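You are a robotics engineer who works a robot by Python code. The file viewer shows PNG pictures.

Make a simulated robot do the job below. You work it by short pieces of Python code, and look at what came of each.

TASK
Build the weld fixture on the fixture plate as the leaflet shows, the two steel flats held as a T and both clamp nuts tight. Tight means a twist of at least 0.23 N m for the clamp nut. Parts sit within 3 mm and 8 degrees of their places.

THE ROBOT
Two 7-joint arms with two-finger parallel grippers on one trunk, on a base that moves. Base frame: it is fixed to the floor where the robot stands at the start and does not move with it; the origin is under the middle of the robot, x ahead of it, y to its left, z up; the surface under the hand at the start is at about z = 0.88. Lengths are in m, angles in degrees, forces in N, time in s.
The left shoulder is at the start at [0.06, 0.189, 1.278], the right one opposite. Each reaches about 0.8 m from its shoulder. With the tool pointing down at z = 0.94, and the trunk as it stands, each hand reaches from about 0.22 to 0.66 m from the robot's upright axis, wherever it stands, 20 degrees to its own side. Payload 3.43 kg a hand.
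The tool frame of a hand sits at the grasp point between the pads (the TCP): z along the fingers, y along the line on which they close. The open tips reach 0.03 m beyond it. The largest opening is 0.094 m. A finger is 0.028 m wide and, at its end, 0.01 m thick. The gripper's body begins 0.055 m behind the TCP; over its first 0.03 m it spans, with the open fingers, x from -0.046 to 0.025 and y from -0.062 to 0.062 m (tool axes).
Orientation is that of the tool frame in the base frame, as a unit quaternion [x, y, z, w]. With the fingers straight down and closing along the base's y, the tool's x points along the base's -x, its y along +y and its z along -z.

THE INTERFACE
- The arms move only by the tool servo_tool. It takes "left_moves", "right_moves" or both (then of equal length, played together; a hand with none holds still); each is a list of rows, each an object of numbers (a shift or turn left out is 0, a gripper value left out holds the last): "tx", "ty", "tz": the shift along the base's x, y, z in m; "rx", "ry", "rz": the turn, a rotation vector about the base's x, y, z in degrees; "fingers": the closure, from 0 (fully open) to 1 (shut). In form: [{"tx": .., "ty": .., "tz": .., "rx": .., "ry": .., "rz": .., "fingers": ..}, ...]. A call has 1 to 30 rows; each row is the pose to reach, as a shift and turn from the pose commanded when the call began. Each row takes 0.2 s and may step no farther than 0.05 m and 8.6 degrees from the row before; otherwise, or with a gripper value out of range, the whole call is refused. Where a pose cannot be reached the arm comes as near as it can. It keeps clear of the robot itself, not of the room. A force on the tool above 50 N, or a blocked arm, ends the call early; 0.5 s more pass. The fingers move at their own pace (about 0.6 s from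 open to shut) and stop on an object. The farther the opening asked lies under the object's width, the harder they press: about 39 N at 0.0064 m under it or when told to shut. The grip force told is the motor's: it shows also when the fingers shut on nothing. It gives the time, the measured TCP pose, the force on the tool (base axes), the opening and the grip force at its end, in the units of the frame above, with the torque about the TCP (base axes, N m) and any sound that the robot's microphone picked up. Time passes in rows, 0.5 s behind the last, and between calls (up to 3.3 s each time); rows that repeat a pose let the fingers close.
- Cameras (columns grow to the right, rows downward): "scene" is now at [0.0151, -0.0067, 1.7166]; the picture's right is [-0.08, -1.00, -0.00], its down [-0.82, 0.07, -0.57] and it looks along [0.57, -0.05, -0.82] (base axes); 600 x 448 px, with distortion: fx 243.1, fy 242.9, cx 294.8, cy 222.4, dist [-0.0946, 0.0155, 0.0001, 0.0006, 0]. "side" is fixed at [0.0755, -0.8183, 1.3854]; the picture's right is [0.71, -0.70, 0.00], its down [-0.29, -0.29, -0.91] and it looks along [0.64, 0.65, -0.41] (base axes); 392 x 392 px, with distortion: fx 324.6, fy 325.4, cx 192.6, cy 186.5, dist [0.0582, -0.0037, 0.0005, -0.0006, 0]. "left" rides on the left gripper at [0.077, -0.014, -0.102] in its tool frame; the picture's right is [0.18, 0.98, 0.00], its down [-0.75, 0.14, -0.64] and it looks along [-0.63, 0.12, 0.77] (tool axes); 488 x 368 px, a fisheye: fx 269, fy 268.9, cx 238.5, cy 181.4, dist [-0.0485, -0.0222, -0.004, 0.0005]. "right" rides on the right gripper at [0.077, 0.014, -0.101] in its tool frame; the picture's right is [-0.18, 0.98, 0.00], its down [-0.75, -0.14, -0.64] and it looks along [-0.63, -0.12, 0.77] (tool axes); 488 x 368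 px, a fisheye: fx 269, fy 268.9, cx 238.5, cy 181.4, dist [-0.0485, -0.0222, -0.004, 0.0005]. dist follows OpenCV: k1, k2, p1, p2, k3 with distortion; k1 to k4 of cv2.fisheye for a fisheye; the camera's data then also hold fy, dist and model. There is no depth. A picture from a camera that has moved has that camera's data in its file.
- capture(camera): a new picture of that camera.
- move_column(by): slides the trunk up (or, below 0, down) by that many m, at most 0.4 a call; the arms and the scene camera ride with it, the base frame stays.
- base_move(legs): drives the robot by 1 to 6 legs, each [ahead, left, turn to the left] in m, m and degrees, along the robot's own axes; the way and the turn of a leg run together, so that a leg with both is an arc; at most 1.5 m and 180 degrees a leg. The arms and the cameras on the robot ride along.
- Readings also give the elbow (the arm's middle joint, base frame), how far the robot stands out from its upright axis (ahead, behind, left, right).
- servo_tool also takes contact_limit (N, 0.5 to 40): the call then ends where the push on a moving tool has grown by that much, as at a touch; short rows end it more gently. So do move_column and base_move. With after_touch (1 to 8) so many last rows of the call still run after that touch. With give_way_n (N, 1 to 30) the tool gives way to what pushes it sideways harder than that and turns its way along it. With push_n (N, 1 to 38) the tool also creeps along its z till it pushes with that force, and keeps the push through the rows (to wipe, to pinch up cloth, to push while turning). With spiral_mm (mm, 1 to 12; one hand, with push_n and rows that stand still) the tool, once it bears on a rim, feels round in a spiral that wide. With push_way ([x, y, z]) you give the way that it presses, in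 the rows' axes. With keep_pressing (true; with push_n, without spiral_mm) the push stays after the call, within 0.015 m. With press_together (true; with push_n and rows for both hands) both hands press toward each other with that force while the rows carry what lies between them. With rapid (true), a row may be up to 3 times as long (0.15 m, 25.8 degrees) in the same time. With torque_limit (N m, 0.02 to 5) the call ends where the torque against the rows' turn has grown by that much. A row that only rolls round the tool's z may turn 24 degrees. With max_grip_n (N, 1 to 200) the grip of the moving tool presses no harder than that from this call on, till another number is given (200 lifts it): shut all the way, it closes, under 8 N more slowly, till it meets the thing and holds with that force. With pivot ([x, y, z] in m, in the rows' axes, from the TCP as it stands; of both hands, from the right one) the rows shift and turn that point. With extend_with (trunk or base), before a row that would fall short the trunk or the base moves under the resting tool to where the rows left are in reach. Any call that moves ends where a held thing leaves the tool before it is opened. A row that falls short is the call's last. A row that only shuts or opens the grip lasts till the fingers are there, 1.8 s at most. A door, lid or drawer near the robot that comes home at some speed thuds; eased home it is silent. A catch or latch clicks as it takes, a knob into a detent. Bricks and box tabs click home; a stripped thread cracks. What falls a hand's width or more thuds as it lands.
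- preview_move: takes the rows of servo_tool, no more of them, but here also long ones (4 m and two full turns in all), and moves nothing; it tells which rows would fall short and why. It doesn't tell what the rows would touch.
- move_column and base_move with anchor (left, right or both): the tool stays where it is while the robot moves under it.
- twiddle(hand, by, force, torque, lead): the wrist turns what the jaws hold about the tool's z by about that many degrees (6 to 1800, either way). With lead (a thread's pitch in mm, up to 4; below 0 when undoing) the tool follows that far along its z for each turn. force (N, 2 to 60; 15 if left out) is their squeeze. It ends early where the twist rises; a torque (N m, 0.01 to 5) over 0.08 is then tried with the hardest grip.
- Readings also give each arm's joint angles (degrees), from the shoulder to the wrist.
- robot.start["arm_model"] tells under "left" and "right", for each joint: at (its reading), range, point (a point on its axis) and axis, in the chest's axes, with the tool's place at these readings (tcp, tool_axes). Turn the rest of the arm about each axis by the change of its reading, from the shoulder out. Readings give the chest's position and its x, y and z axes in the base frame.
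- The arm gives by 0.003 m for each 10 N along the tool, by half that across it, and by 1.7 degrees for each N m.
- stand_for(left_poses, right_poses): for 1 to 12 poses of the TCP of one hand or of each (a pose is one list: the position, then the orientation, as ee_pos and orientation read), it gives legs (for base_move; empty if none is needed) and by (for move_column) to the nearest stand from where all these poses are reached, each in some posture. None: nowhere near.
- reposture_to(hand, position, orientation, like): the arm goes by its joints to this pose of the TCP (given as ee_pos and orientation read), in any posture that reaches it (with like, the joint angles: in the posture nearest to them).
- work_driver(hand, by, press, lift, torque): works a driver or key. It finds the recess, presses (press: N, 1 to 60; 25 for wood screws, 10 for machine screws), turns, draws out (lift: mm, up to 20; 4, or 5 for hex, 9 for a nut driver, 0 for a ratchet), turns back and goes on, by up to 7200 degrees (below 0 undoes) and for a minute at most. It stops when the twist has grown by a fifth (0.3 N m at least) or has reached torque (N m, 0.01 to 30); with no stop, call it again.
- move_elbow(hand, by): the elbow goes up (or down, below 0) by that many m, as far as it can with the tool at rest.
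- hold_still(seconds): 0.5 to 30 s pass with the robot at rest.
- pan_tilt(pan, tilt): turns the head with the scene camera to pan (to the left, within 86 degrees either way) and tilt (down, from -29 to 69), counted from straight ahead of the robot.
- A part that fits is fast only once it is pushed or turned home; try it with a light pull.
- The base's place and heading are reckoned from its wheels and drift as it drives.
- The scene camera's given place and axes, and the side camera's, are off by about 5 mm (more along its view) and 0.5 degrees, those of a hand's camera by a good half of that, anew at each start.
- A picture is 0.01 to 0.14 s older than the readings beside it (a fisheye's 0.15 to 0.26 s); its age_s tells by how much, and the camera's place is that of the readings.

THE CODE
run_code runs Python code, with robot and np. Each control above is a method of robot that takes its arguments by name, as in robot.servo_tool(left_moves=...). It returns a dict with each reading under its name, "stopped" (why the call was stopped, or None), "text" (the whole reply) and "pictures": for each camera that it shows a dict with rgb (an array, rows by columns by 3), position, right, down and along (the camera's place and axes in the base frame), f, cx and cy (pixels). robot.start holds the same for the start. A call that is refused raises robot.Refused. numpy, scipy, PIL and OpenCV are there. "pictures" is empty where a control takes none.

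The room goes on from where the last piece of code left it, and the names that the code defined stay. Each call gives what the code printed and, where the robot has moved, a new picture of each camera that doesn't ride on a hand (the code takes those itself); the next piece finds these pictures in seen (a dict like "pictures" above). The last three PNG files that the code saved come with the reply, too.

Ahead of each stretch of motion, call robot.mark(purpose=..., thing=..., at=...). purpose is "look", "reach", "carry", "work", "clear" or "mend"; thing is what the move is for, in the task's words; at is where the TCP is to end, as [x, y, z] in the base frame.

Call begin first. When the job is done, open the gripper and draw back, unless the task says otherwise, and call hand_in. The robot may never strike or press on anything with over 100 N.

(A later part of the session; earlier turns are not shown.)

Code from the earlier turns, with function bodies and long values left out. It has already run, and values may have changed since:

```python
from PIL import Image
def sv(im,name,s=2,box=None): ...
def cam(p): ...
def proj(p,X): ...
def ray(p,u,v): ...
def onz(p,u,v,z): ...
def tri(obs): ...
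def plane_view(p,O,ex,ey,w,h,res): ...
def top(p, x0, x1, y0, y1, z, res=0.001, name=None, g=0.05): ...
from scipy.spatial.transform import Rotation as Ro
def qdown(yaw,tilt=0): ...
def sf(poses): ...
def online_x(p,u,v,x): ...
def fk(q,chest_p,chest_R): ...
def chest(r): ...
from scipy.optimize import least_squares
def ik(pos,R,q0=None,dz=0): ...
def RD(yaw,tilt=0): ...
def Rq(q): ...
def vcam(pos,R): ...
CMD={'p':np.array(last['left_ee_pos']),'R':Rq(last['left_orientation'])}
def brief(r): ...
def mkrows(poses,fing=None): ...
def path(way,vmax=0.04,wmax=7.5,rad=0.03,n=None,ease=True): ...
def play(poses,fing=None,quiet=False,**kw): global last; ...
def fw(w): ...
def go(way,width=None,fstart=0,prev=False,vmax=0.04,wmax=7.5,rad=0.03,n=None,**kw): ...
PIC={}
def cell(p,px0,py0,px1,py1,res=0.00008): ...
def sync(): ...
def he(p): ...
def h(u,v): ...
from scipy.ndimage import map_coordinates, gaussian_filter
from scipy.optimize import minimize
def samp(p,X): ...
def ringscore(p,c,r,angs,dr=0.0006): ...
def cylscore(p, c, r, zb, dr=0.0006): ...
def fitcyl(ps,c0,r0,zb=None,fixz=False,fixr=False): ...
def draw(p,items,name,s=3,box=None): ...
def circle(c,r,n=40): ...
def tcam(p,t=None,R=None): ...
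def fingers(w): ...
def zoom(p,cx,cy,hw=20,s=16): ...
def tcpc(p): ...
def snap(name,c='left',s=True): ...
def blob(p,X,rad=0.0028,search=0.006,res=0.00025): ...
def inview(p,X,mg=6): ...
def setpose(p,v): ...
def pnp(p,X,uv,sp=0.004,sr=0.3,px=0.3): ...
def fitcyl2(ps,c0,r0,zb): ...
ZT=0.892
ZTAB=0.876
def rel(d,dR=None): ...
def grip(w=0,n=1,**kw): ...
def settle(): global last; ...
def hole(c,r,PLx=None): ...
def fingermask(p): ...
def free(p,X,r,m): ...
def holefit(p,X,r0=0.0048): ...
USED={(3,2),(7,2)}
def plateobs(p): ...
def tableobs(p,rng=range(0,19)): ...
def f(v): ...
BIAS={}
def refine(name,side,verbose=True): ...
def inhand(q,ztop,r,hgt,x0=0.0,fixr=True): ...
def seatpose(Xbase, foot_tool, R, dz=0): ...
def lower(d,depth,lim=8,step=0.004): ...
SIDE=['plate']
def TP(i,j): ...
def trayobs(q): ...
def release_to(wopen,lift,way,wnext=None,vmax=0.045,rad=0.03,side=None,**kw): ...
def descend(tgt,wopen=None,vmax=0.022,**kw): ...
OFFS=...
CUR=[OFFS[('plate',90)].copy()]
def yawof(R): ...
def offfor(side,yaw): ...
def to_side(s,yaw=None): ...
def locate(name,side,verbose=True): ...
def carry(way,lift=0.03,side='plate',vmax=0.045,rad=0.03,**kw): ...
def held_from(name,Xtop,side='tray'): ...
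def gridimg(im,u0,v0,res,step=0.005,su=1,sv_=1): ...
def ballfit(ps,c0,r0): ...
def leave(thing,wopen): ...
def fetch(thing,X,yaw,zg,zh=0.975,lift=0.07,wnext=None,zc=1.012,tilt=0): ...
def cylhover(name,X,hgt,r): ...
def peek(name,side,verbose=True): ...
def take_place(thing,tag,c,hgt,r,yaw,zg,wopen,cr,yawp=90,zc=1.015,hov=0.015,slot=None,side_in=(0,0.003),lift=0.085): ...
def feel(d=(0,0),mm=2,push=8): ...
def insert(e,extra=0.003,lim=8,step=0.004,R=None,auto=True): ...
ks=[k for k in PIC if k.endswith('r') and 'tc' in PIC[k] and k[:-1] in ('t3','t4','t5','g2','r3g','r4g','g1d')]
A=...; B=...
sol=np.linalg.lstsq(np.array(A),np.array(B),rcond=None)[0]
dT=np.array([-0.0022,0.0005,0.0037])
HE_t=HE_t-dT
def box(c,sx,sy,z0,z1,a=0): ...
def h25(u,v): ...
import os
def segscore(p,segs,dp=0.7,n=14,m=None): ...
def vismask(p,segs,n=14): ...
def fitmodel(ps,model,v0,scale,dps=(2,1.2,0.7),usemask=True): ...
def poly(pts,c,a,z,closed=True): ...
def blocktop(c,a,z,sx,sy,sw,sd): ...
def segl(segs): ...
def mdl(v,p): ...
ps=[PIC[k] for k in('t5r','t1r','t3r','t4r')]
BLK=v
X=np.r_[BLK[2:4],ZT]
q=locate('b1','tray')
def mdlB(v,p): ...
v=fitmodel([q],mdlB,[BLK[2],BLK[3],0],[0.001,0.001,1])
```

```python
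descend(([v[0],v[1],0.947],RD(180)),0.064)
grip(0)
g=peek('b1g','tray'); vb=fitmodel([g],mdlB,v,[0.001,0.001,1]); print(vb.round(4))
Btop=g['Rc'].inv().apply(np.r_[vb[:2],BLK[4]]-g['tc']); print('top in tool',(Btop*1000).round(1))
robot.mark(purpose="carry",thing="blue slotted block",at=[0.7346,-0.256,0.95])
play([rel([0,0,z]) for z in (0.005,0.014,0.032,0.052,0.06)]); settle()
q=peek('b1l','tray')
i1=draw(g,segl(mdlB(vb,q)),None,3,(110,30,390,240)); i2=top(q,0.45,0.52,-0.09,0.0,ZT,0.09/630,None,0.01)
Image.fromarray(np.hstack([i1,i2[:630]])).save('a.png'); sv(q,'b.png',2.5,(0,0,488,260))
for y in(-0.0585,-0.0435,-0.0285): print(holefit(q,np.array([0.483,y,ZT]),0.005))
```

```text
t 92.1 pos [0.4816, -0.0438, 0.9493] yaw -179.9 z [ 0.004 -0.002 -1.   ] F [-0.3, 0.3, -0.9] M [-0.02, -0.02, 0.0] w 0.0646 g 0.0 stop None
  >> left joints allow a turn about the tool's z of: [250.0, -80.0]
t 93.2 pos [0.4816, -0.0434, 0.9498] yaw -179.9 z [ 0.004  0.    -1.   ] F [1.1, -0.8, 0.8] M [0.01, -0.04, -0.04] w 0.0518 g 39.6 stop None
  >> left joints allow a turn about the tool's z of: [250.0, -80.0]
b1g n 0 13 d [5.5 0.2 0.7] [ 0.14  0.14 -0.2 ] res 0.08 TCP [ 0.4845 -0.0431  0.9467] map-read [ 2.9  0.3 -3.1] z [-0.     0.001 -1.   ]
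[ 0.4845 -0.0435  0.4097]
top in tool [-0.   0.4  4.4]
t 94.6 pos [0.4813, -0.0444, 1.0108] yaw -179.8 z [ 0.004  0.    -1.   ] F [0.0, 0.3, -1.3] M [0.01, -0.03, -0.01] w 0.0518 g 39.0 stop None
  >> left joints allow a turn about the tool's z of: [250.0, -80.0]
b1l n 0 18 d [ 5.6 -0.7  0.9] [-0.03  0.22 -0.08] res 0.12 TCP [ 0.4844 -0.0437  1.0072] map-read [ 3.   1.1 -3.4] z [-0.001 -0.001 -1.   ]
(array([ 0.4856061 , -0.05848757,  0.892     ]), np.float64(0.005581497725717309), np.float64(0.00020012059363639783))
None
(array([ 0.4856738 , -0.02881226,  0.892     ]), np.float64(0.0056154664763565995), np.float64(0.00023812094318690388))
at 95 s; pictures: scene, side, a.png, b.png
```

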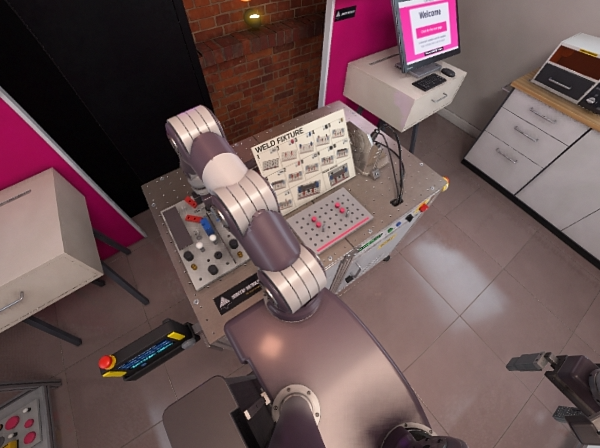

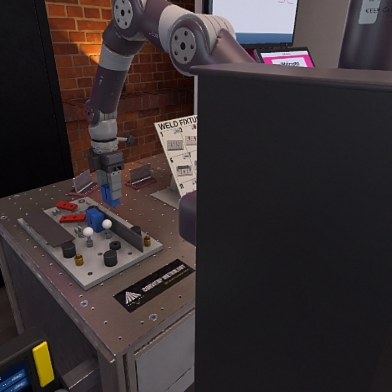

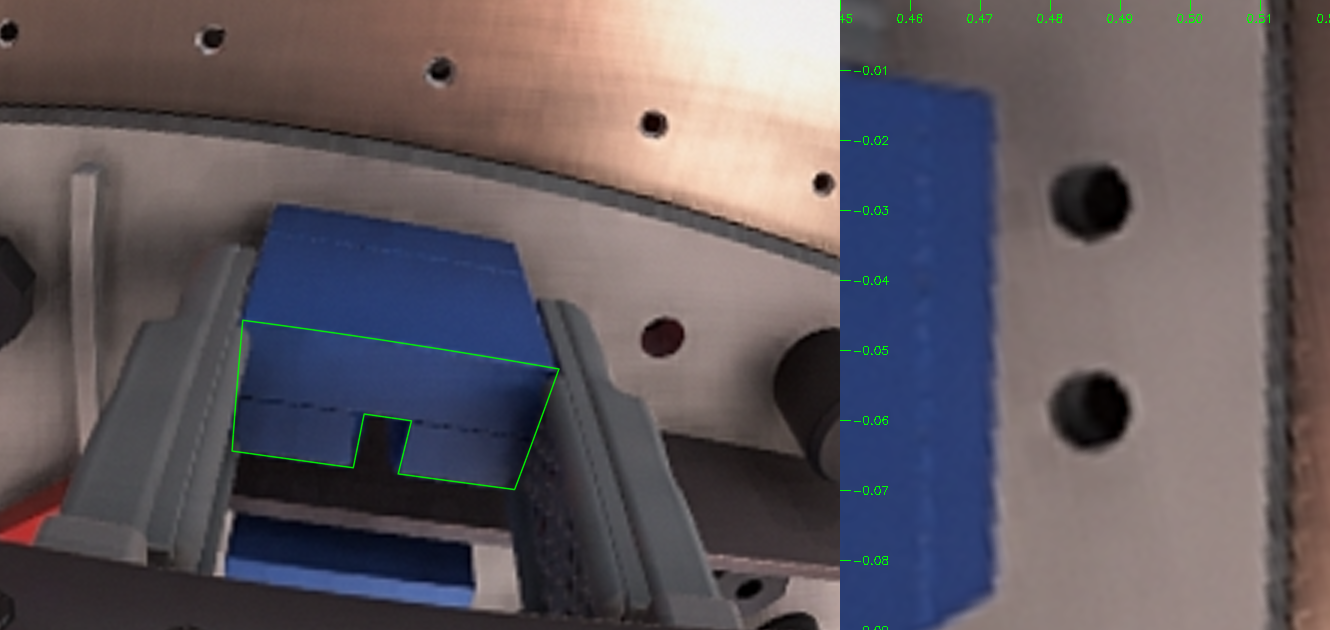

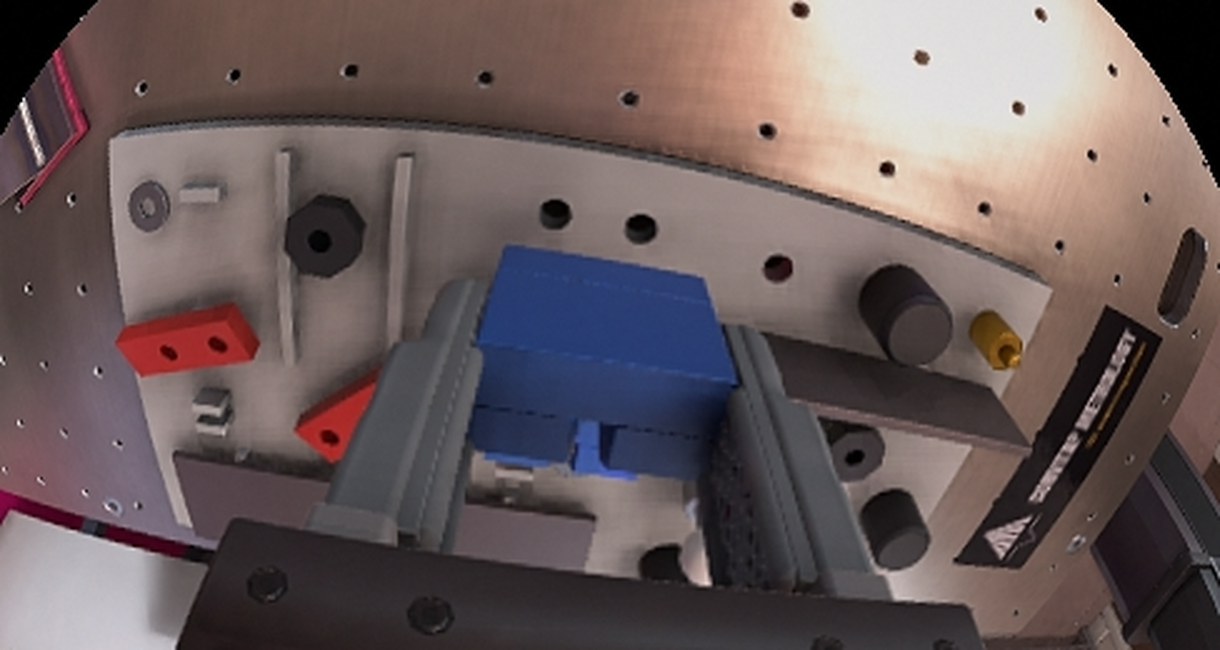

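```python
OFFS[('plate',0)]=OFFS[('plate',90)].copy(); BIAS[('plate',0)]=BIAS[('plate',90)]+np.array([-0.0022,0.0022,0,0,0,0])
def travel(way,side,vmax=0.045,rad=0.04,**kw):
    to_side(side,yawof(way[-1][1])); return go(way,vmax=vmax,rad=rad,**kw)
H=hole(1,3.5); foot=np.array([0.0012,0.0003,Btop[2]+0.0502]); tp=seatpose(H,foot,RD(0),0.018)
travel([([0.52,-0.11,1.03],RD(150)),([0.60,-0.225,1.03],RD(85)),([tp[0][0]-0.003,tp[0][1],1.015],RD(0)),tp],'plate')
settle(); q=locate('b1h','plate')
def mdlT(v,p): return [(np.array(a)*[1,1,1],np.array(b)) for a,b in blocktop(v[0:2],v[2],Btop[2],*BLK[5:9])]
vt=fitmodel([tcam(q)],mdlT,[0,0.0003,0],[0.001,0.001,1],usemask=False); print(vt.round(4))
foot=np.array([vt[0]+0.0012,vt[1],Btop[2]+0.0502]); e=q['tc']+q['Rc'].apply(foot)-H; print('foot-hole',(e*1000).round(1),'yaw',yawof(q['Rc']))
i1=draw(tcam(q),segl(mdlT(vt,0)),None,2.5,(0,0,488,260)); i2=draw(q,[circle(hole(c_,r),0.005) for c_ in range(1,10) for r in range(1,6)],None,2.5,(0,0,488,260)); Image.fromarray(np.vstack([i1,i2])).save('a.png')
```

```text
t 101.1 pos [0.7332, -0.2566, 0.9718] yaw 0.1 z [-0.006  0.002 -1.   ] F [0.1, -1.1, -1.7] M [0.0, 0.01, 0.02] w 0.0518 g 38.6 stop None
  >> left joints allow a turn about the tool's z of: [130.0, -220.0]
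b1h n 3 10 d [ 0.1 -0.3  0. ] [-0.18  0.3  -0.07] res 0.40 TCP [ 0.7354 -0.2552  0.968 ] map-read [ 2.   1.2 -3.8] z [-0.008 -0.003 -1.   ]
[1.000e-04 4.000e-04 3.969e-01]
foot-hole [-0.8  1.  18.7] yaw -0.06133833315155979
at 102 s; pictures: scene, side, a.png
```

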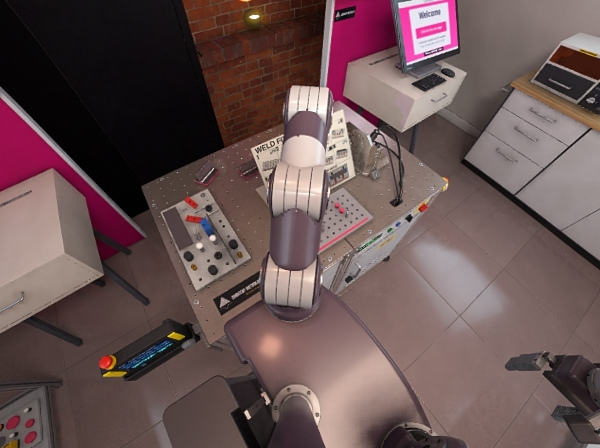

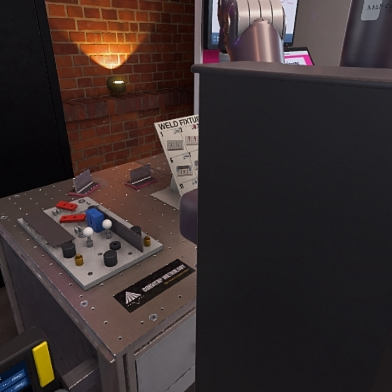

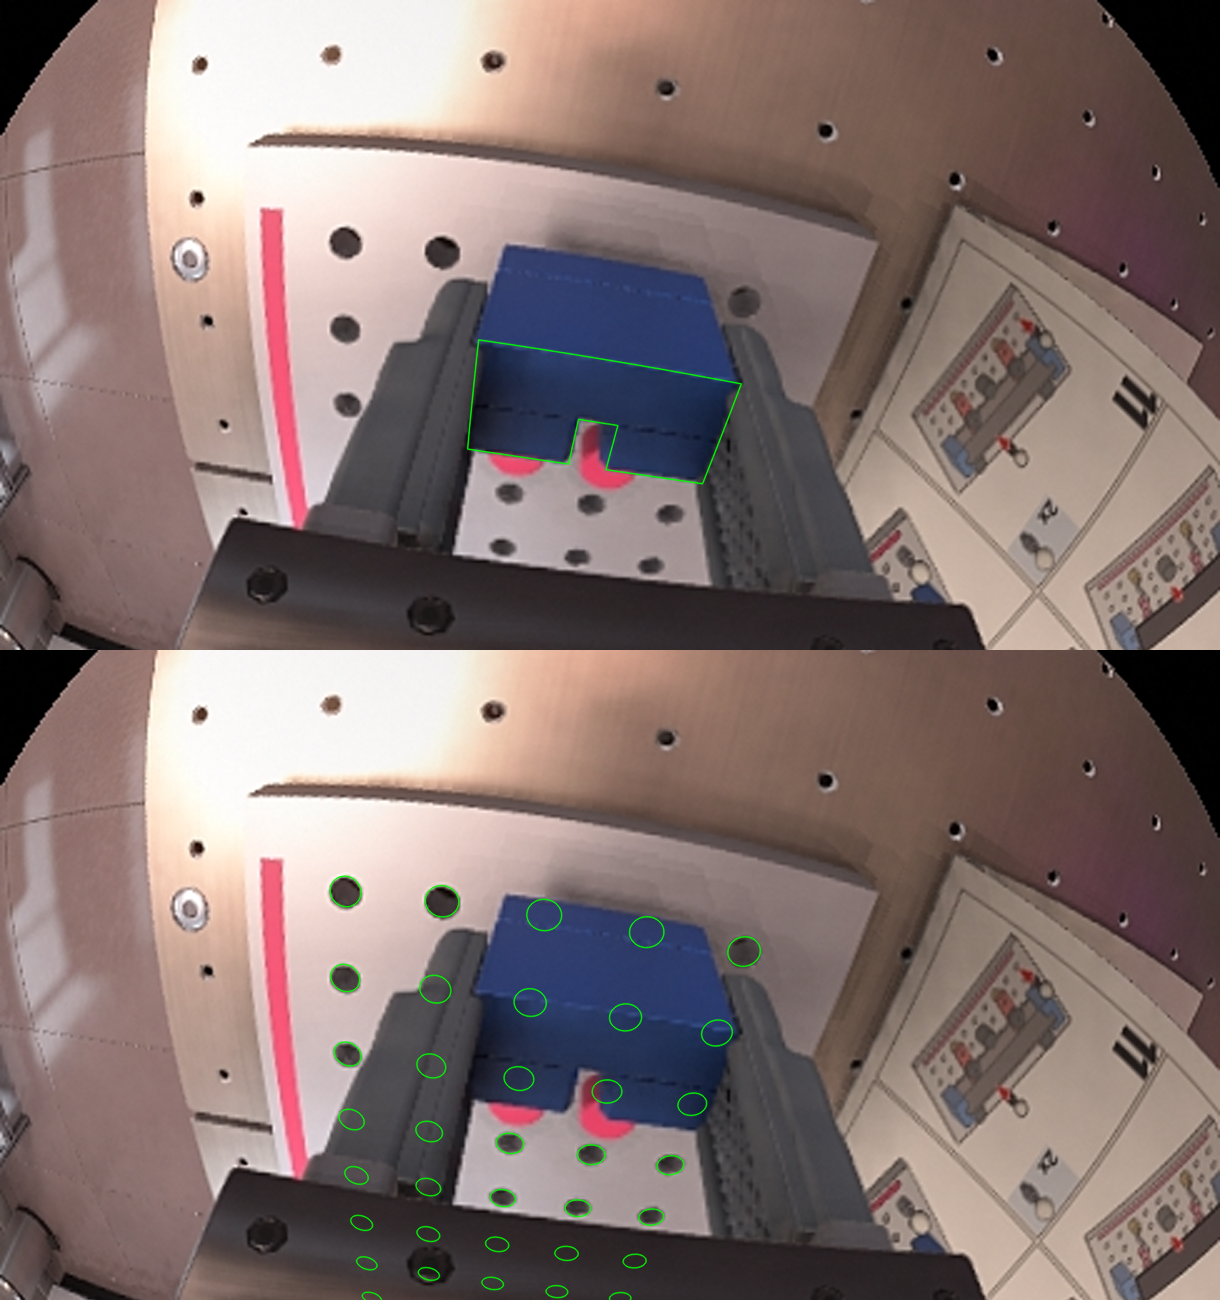

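```python
def plateobs(p):
    m=fingermask(p); O=[]
    for c in range(1,10):
        for r in range(1,6):
            if (c,r) in USED: continue
            X=hole(c,r)
            if not free(p,X,0.0045,m): continue
            o=holefit(p,X,0.005)
            if o and o[2]<0.0005 and abs(o[1]-0.0052)<0.0007: O.append((c,r,proj(p,o[0]),o[1]))
    return O
q=refine('b1h','plate'); 
for c_,r in [(1,1),(1,2),(2,1),(3,1),(1,5),(5,3),(5,4),(5,5)]:
    o=holefit(q,hole(c_,r),0.005); print(c_,r,o and (((o[0]-hole(c_,r))*1000).round(1),round(o[1]*1000,1),round(o[2]*1000,2)))
e=q['tc']+q['Rc'].apply(foot)-H; print('foot-hole',(e*1000).round(1),'yaw',yawof(q['Rc']))
def insert2(q,foot,H,R,**kw):
    t=H-R.apply(foot); e=q['tc']-t; return insert(e,R=R,**kw)
insert2(q,foot,H,RD(0.2))
q=peek('b1s','plate'); print('foot-hole',((q['tc']+q['Rc'].apply(foot)-H)*1000).round(1))
sv(q,'a.png',2.5,(0,0,488,260))
```

```text
b1h n 4 10 d [ 0.  -0.2  0.1] [-0.21  0.29 -0.08] res 0.36 TCP [ 0.7354 -0.2551  0.9681] map-read [ 2.   1.3 -3.7] z [-0.007 -0.003 -1.   ]
1 1 (array([ 0.5, -0. ,  0. ]), np.float64(5.1), np.float64(0.18))
1 2 (array([0.6, 0.2, 0. ]), np.float64(5.2), np.float64(0.15))
2 1 (array([0.7, 0. , 0. ]), np.float64(5.1), np.float64(0.22))
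3 1 (array([ 0.6, -0. ,  0. ]), np.float64(5.0), np.float64(0.29))
1 5 (array([0.3, 0.2, 0. ]), np.float64(5.2), np.float64(0.2))
5 3 (array([-0.2,  0. ,  0. ]), np.float64(4.8), np.float64(0.3))
5 4 (array([-0.3, -0.2,  0. ]), np.float64(4.9), np.float64(0.45))
5 5 (array([-0.7, -0.2,  0. ]), np.float64(5.0), np.float64(0.44))
foot-hole [-0.9  1.1 18.8] yaw -0.06879238939858663
insert: sank 17.8 of 18.8 F [-0.4, -0.2, 0.1] M [-0.04, 0.05, -0.04] stopped True []
b1s n 4 9 d [-0.7 -0.6  0.7] [-0.27  0.05 -0.13] res 0.27 TCP [ 0.7366 -0.2555  0.9492] map-read [ 1.8  1.1 -4.8] z [-0.003 -0.005 -1.   ]
foot-hole [ 0.6  0.6 -0.2]
at 104 s; pictures: scene, side, a.png
```

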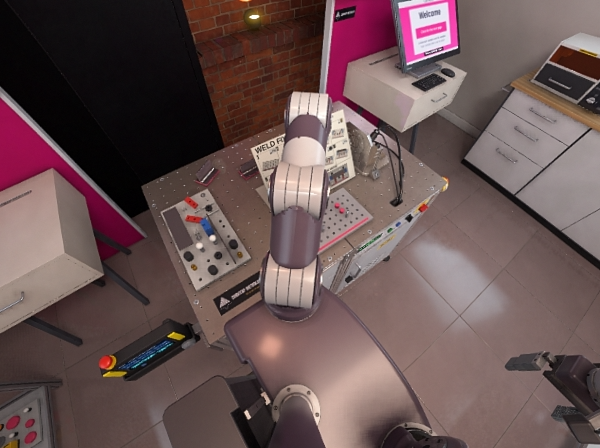

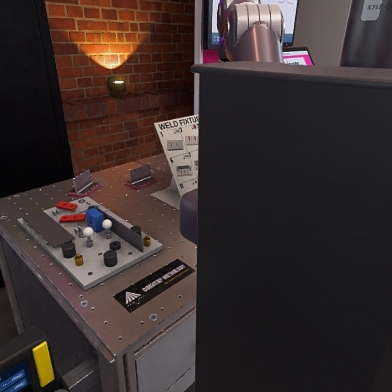

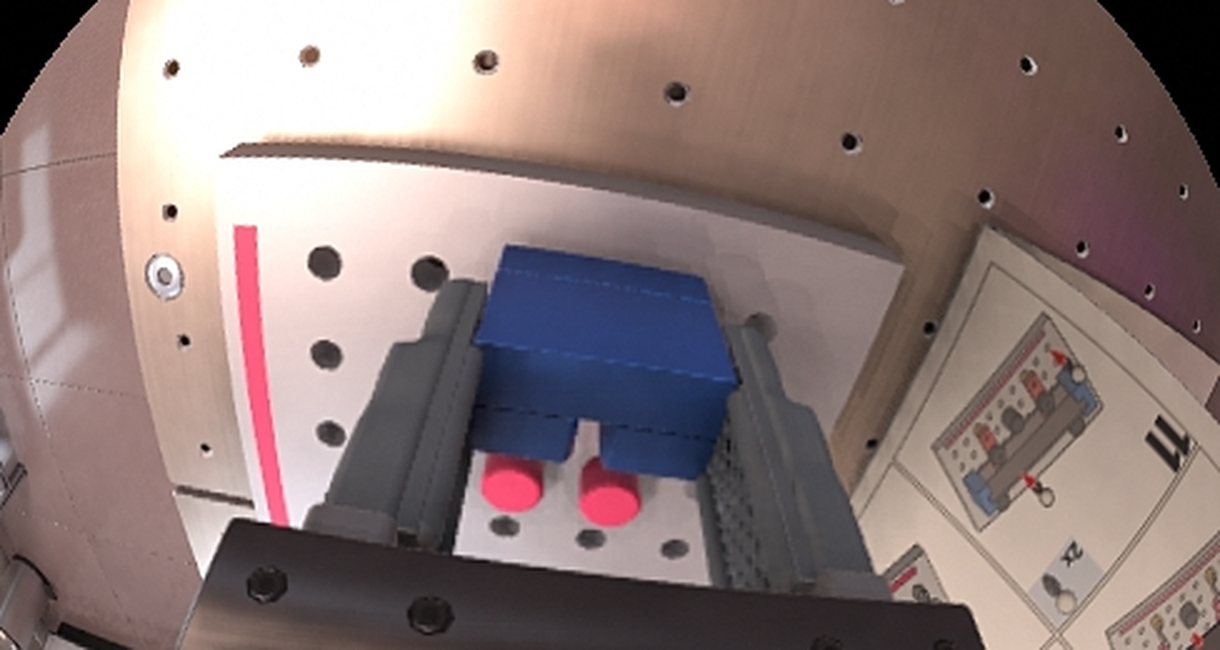

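```python
USED|={(1,3),(1,4)}
def refine(name,side,verbose=True):
    p=PIC[name]; q=setpose(p,BIAS.get(side,np.zeros(6)))
    for it in range(2):
        O=plateobs(q) if side=='plate' else []; T=tableobs(q)+(trayobs(q) if side=='tray' else [])
        X=[hole(c,r) for c,r,_,_ in O]+[np.array([0.279+i*0.05,-0.2465+j*0.05,ZTAB]) if j is not None else i for i,j,_ in T]
        if not X: print('no features'); s=type('S',(),{'x':BIAS.get(side,np.zeros(6))}); break
        uv=np.array([o[2] for o in O]+[t[2] for t in T]); wt=np.array([0.15]*len(O)+[0.35 if side=='tray' else 0.7]*len(T))[:,None]; X=np.array(X)
        b0=BIAS.get(side,np.zeros(6))
        f=lambda v:np.r_[((proj(setpose(p,v),X)-uv)/wt).ravel(),(v[:3]-b0[:3])/0.002,np.degrees(v[3:]-b0[3:])/0.25]
        s=least_squares(f,b0,loss='soft_l1',x_scale=1e-3); q=setpose(p,s.x)
    q['tc'],q['Rc']=tcpc(q); PIC[name+'r']=q; BIAS[side]=s.x
    CMD['p'],CMD['R']=q['tc'].copy(),q['Rc']
    if verbose and len(X): print(name,'n',len(O),len(T),'d',(s.x[:3]*1000).round(1),np.degrees(s.x[3:]).round(2),'res %.2f'%np.median(np.linalg.norm(proj(q,X)-uv,axis=1)),'TCP',q['tc'].round(4),'map-read',((q['tc']-p['tcp'])*1000).round(1),'z',q['Rc'].apply([0,0,1]).round(3))
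    return q
leave("blue slotted block",0.064)
X=np.r_[BLK[0:2],ZT]; fetch("second blue slotted block",X,0,0.947,zh=0.992,lift=0.05,zc=1.012)
q=locate('b2','tray')
v=fitmodel([q],mdlB,[BLK[0],BLK[1],0],[0.001,0.001,1]); print(v.round(4))
draw(q,segl(mdlB(v,q)),'a.png',2.5,(0,0,488,260));
```

```text
t 108.6 pos [0.4256, -0.0452, 0.9946] yaw 0.3 z [-0.     0.002 -1.   ] F [-0.2, 0.1, 0.2] M [0.01, -0.01, -0.02] w 0.0634 g 0.0 stop None
  >> left joints allow a turn about the tool's z of: [70.0, -270.0]
b2 n 0 10 d [-0.8  0.3 -0.8] [ 0.16 -0.34 -0.04] res 0.13 TCP [ 0.4288 -0.044   0.9912] map-read [ 3.2  1.1 -3.4] z [ 0.01   0.004 -1.   ]
[ 0.4289 -0.0439  0.3077]
at 109 s; pictures: scene, side, a.png
```

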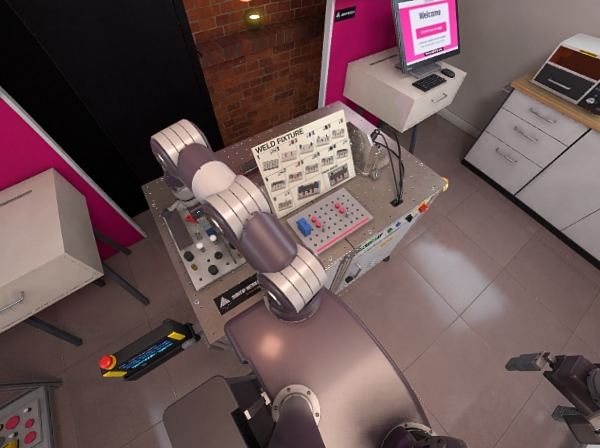

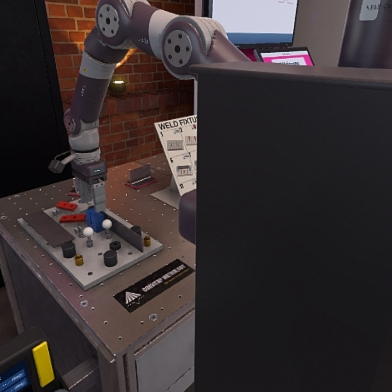

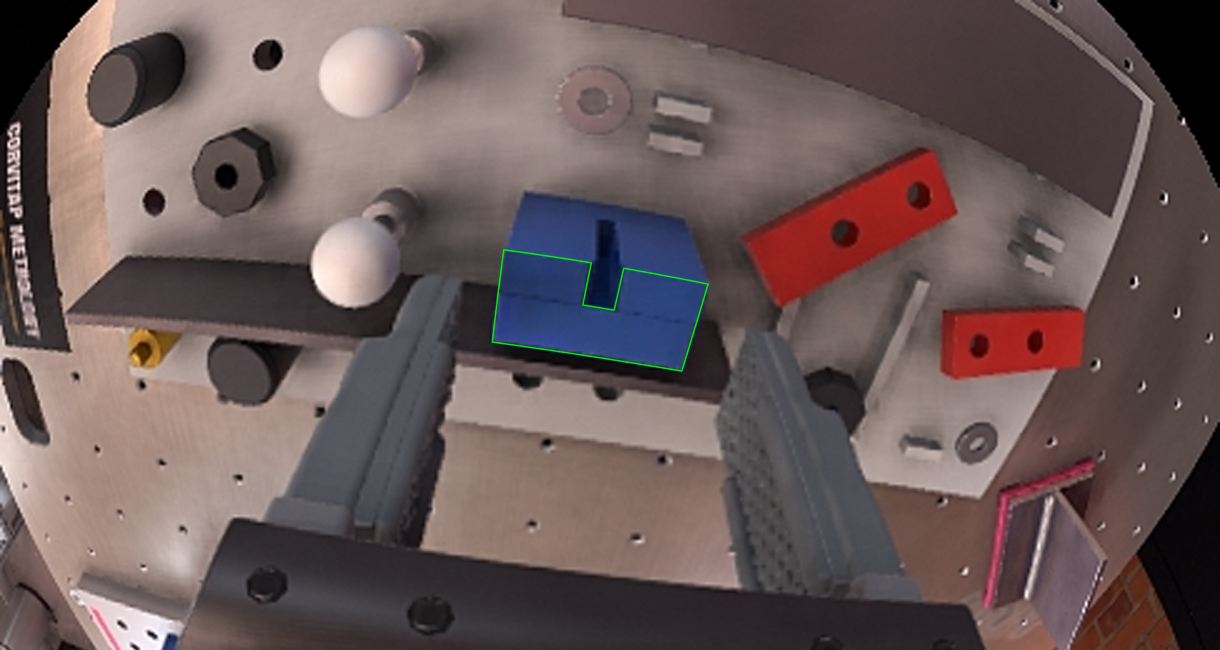

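```python
A_=PIC['b2r']; B_=PIC['t4r']; C_=PIC['t5r']; D_=PIC['b1lr']; E_=PIC['b1r']
for n,o in [('s1 mid hole',[(A_,*h25(845,233)),(B_,*h25(1054,466)),(C_,*h25(206,427))]),('s1 end hole',[(A_,*h25(918,195)),(B_,*h25(1103,431)),(C_,*h25(175,451))]),
            ('s1 corner',[(A_,*h25(746,239)),(B_,*h25(990,473))]),('s1 corner2',[(A_,*h25(781,305)),(B_,*h25(1000,519))]),
            ('s2 mid hole',[(A_,*h25(1036,341)),(E_,*h25(156,371))]),('s2 end hole',[(A_,*h25(979,345)),(E_,*h25(204,364))]),
            ('washer2',[(A_,*h25(976,442)),(E_,*h25(133,221))]),('washer1',[(A_,*h25(593,100)),(B_,*h25(909,361))]),
            ('nut2',[(C_,*h25(136,259)),(E_,*h25(306,259)),(D_,*h25(319,241))]),
            ('base flat c',[(A_,*h25(562,14)),(B_,*h25(921,297))]),('base flat far',[(A_,*h25(1111,217)),(E_,*h25(165,473))]),
            ('upright near top',[(A_,*h25(68,318)),(C_,*h25(942,467))])]:
    X,e=tri(o); print(n,X.round(4),np.round(np.abs(e).max(),1))
```

```text
s1 mid hole [0.4024 0.0286 0.9082] 0.3
s1 end hole [0.3828 0.0511 0.9042] 0.3
s1 corner [ 4.143e-01 -4.000e-04  9.044e-01] 0.2
s1 corner2 [0.4319 0.0158 0.9095] 0.5
s2 mid hole [0.4176 0.1256 0.9072] 0.1
s2 end hole [0.4262 0.0969 0.9098] 0.1
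washer2 [0.4787 0.1373 0.8932] 0.1
washer1 [ 0.3826 -0.0538  0.8939] 0.1
nut2 [0.4717 0.051  0.9062] 0.1
base flat c [ 0.3558 -0.0671  0.9044] 0.6
base flat far [0.3555 0.1393 0.9045] 0.4
upright near top [ 0.4544 -0.2285  0.9356] 0.1
at 109 s; pictures: none, as the robot has not moved
```

```python
descend(([v[0],v[1],0.9475],RD(0)),0.063)
grip(0)
g=peek('b2g','tray'); vb=fitmodel([g],mdlB,v,[0.001,0.001,1]); print(vb.round(4))
Btop=g['Rc'].inv().apply(np.r_[vb[:2],BLK[4]]-g['tc']); print('top in tool',(Btop*1000).round(1))
H=hole(9,3.5); robot.mark(purpose="carry",thing="second blue slotted block",at=[float(H[0]),float(H[1]),0.95])
foot=np.array([Btop[0]-0.0012,0.0003,Btop[2]+0.0502]); tp=seatpose(H,foot,RD(0),0.018)
carry([([0.60,-0.225,1.04],RD(0)),([tp[0][0]-0.003,tp[0][1],1.03],RD(0)),tp],lift=0.095,rad=0.035)
settle(); q=locate('b2h','plate')
def mdlT(v,p): return blocktop(v[0:2],180+v[2],Btop[2],*BLK[5:9])
vt=fitmodel([tcam(q)],mdlT,[Btop[0],0.0003,0],[0.001,0.001,1],usemask=False); print(vt.round(4))
foot=np.array([vt[0]-0.0012,vt[1],Btop[2]+0.0502]); e=q['tc']+q['Rc'].apply(foot)-H; print('foot-hole',(e*1000).round(1),'yaw',yawof(q['Rc']))
i1=draw(tcam(q),segl(mdlT(vt,0)),None,2.5,(0,0,488,260)); i2=draw(q,[circle(hole(c_,r),0.005) for c_ in range(1,10) for r in range(1,6)],None,2.5,(0,0,488,260)); Image.fromarray(np.vstack([i1,i2])).save('a.png')
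```

```text
t 110.2 pos [0.426, -0.0431, 0.9506] yaw -0.2 z [-0.008 -0.008 -1.   ] F [-0.1, 0.2, -0.5] M [-0.01, -0.02, -0.01] w 0.0634 g 0.0 stop None
  >> left joints allow a turn about the tool's z of: [70.0, -270.0]
t 111.3 pos [0.428, -0.0434, 0.9498] yaw -0.2 z [-0.012 -0.002 -1.   ] F [-1.1, -1.8, 0.3] M [-0.07, 0.01, 0.05] w 0.0516 g 39.1 stop None
  >> left joints allow a turn about the tool's z of: [70.0, -270.0]
b2g n 0 5 d [-0.1  0.2 -1.5] [ 0.12 -0.34 -0.05] res 0.22 TCP [ 0.4298 -0.0425  0.9457] map-read [ 1.8  0.9 -4.1] z [-0.004  0.001 -1.   ]
[ 0.4284 -0.0428  0.6937]
top in tool [ 1.3 -0.3  3.5]
t 116.6 pos [0.9745, -0.2561, 0.9715] yaw -0.3 z [-0.004  0.    -1.   ] F [-1.0, -0.6, -3.0] M [0.0, -0.02, 0.0] w 0.0516 g 38.6 stop None
  >> left joints allow a turn about the tool's z of: [140.0, -200.0]
b2h n 8 5 d [-0.3 -1.3 -0.1] [-0.22  0.02 -0.16] res 0.12 TCP [ 0.9764 -0.2562  0.9674] map-read [ 1.9 -0.2 -3.9] z [-0.007 -0.006 -1.   ]
[ 1.500e-03 -4.000e-04 -6.448e-01]
foot-hole [ 1.1 -1.  19. ] yaw -0.4293764727952336
at 117 s; pictures: scene, side, a.png
```

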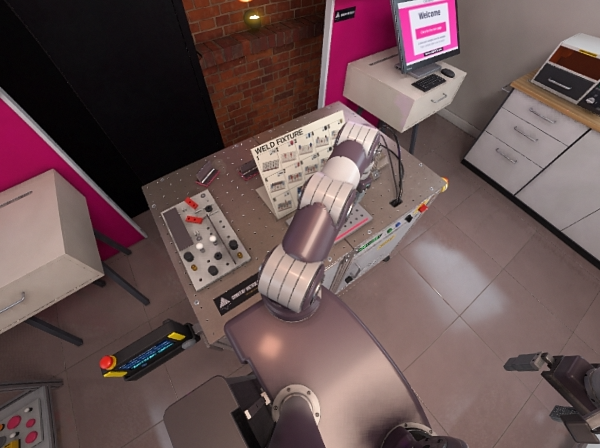

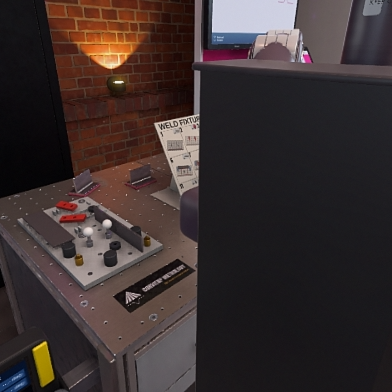

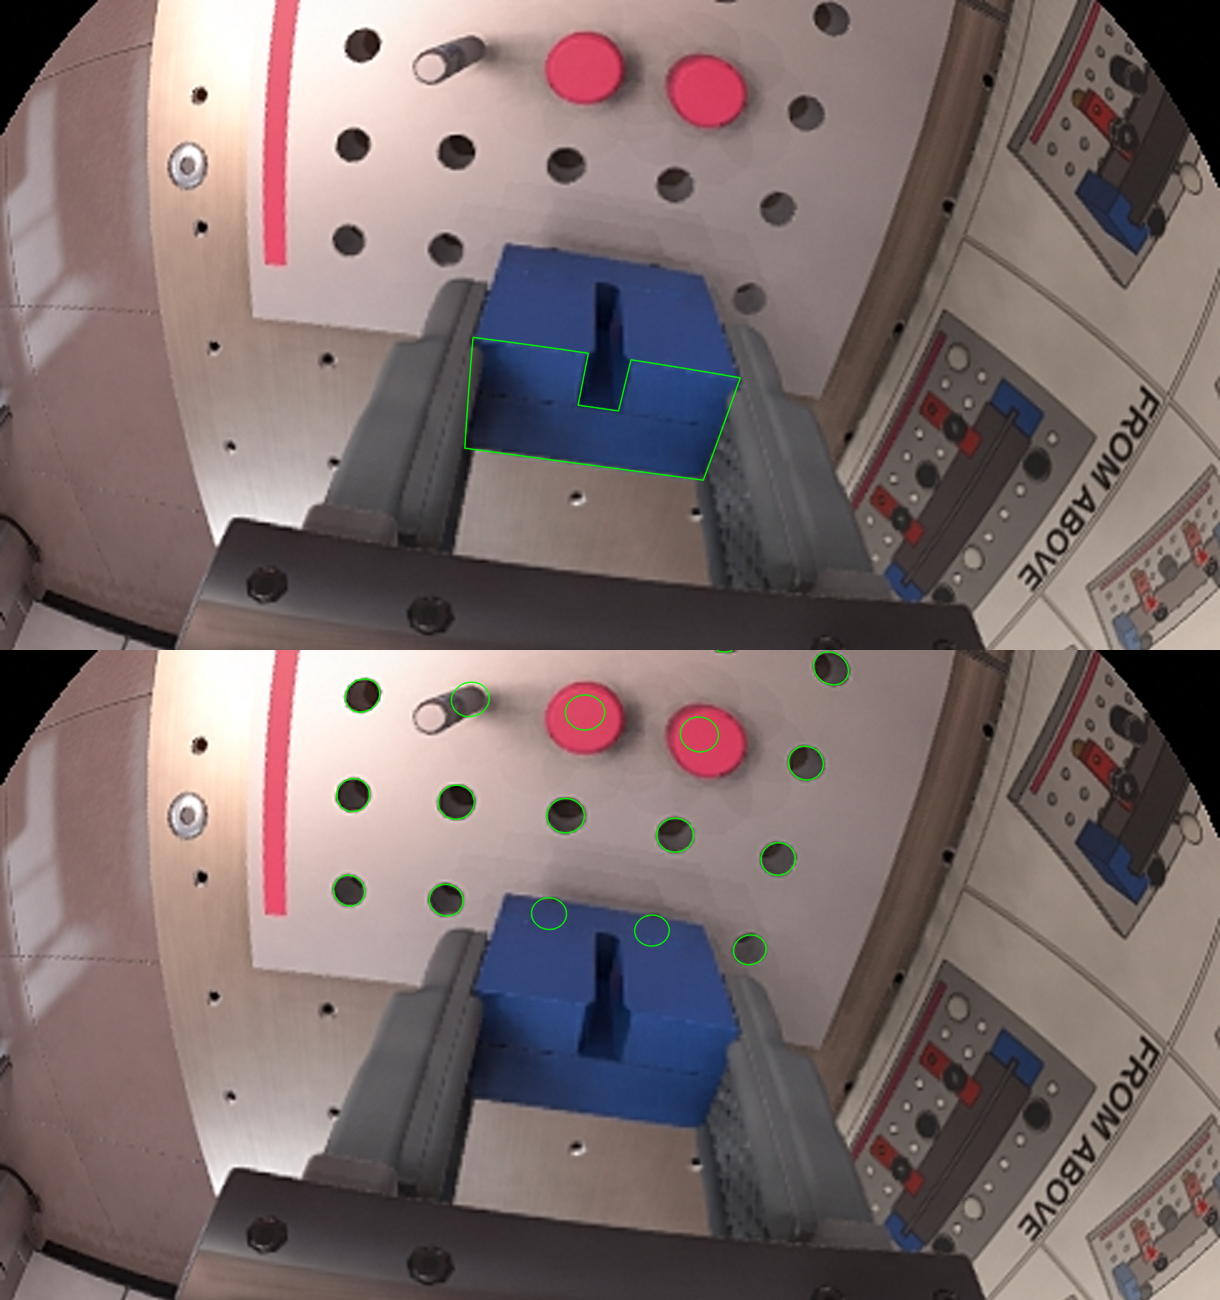

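```python
def mdlT2(v,p,flip=180):
    sx,sy=BLK[5:7]; S=blocktop(v[0:2],flip+v[2],v[3],*BLK[5:9])
    b=poly([(sx/2,-sy/2),(sx/2,sy/2)],v[0:2],v[2],v[3]+0.0502,False); t=poly([(sx/2,-sy/2),(sx/2,sy/2)],v[0:2],v[2],v[3],False)
    return S+b*3+[(b[0][0],t[0][0]),(b[0][1],t[0][1])]
print('first',fitmodel([tcam(PIC['b1hr'])],lambda v,p:mdlT2(v,p,0),[0,0.0003,0,0.0044],[0.001,0.001,1,0.001],usemask=False).round(4))
vt=fitmodel([tcam(q)],mdlT2,[0.001,0,0,0.004],[0.001,0.001,1,0.001],usemask=False); print(vt.round(4))
foot=np.array([vt[0]-0.0012,vt[1],vt[3]+0.0502]); print(((q['tc']+q['Rc'].apply(foot)-H)*1000).round(1))
insert2(q,foot,H,RD(-0.1))
q=peek('b2s','plate'); print('foot-hole',((q['tc']+q['Rc'].apply(foot)-H)*1000).round(1))
sv(q,'a.png',2.5,(0,0,488,260))
```

```text
first [-9.000e-04  2.000e-04 -5.103e-01  5.700e-03]
[-5.000e-04 -1.000e-04 -9.988e-01  6.000e-03]
[ 3.2 -0.7 16.5]
insert: sank 8.2 of 16.5 F [1.4, -0.4, -2.4] M [-0.01, -0.04, 0.02] stopped True []
t 121.6 pos [0.9701, -0.254, 0.9538] yaw -0.3 z [ 0.008 -0.004 -1.   ] F [-0.5, -2.0, 2.1] M [-0.11, 0.05, 0.0] w 0.0516 g 38.8 stop stopped in row 2 (left hand): it sank and bears again, or is held from two sides; the commanded pose is now the measured one
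  >> left joints allow a turn about the tool's z of: [140.0, -200.0]
  >> the left tool went since the first touch: [0.0003, 0.0011, -0.0101]
  >> stopped in row 2 (left hand): it sank and bears again, or is held from two sides; the commanded pose is now the measured one
sank 9.3
b2s n 9 5 d [-0.3 -1.4 -1.6] [-0.16 -0.07 -0.32] res 0.12 TCP [ 0.9729 -0.2557  0.9491] map-read [ 2.8 -1.7 -4.7] z [ 0.012 -0.006 -1.   ]
foot-hole [ 0.7 -0.2 -1.7]
at 122 s; pictures: scene, side, a.png
```

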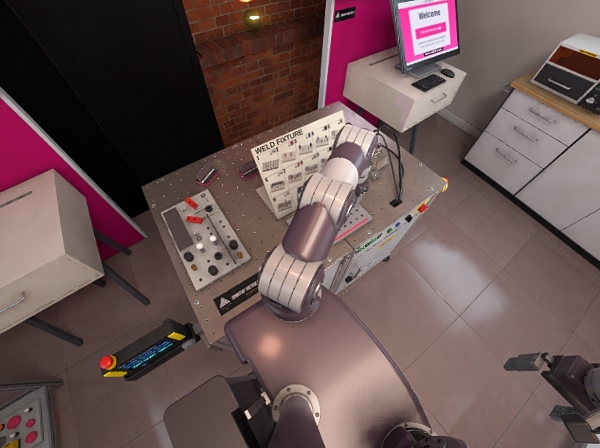

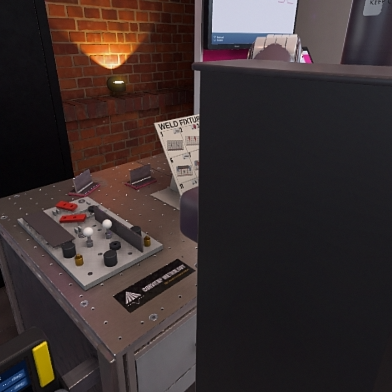

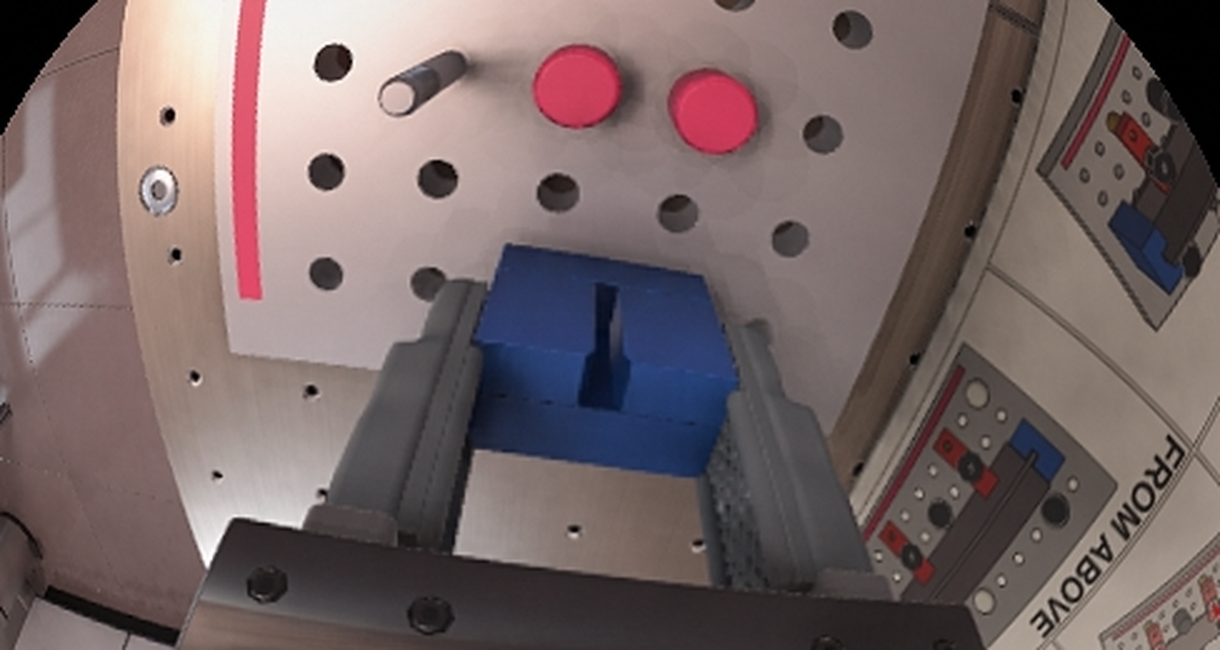

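```python
USED|={(9,3),(9,4)}
OFFS[('plate',90)]=np.array([0.0010,-0.0012,-0.0036])
def offfor(side,yaw):
    ks=[k for k in OFFS if k[0]==side]; return OFFS[min(ks,key=lambda k:abs((k[1]-yaw+180)%360-180))]
def locate(name,side,verbose=True):
    p=snap(name,s=False); yw=yawof(p['R']); key=(side,int(round(yw/45)*45))
    b=np.r_[offfor(side,yw)+p['tcp']-p['tc'],0,0,0]; BIAS[side]=b
    q=refine(name,side,verbose)
    o=q['tc']-p['tcp']; OFFS[key]=0.5*(offfor(side,yw)+o); CUR[0]=OFFS[key].copy(); SIDE[0]=side
    return q
def fetch(thing,X,yaw,zg,zh=0.975,lift=0.07,wnext=None,zc=1.012,tilt=0,ymid=None):
    robot.mark(purpose="reach",thing=thing,at=[float(X[0]),float(X[1]),float(zg)])
    y0=yawof(CMD['R']); y0+=360*(y0<-120); to_side('tray',yaw)
    ym=ymid or min((CMD['p'][1]+X[1])/2,-0.17)
    way=[rel([0,0,lift]),([0.60,ym,zc],RD(yaw+(y0-yaw)*0.35,tilt*.2)),([X[0],X[1],max(zc-0.012,zh+0.02)],RD(yaw,tilt)),([X[0],X[1],zh],RD(yaw,tilt))]
    poses=path(way,0.045,7.5,0.04); fing=None
    if wnext is not None: fing=[None if i<4 else fw(wnext) for i in range(len(poses))]
    while len(poses)>30:
        play(poses[:30],fing and fing[:30]); poses=poses[30:]; fing=fing and fing[30:]
    r=play(poses,fing); settle()
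leave("second blue slotted block",0.064)
X=TP(0,2); fetch("black stop",X,75,0.932,zh=0.98,lift=0.06,wnext=0.042,zc=1.015)
c=cylhover('k1',X,0.0262,0.015)
```

```text
t 127.5 pos [0.3227, -0.1092, 0.9835] yaw 75.0 z [-0.001  0.004 -1.   ] F [0.0, -0.2, -0.1] M [0.01, -0.01, 0.02] w 0.0415 g 0.0 stop None
  >> left joints allow a turn about the tool's z of: [130.0, -210.0]
k1 n 0 10 d [ 1.8 -1.1 -1.3] [ 0.13 -0.1  -0.09] res 0.26 TCP [ 0.3243 -0.1076  0.9807] map-read [ 2.2  1.8 -3.8] z [-0.     0.008 -1.   ]
part-grid [-0.3 -0.1 26.2] hand-part [ 4.2  3.3 62.5]
at 128 s; pictures: scene, side, a.png
```

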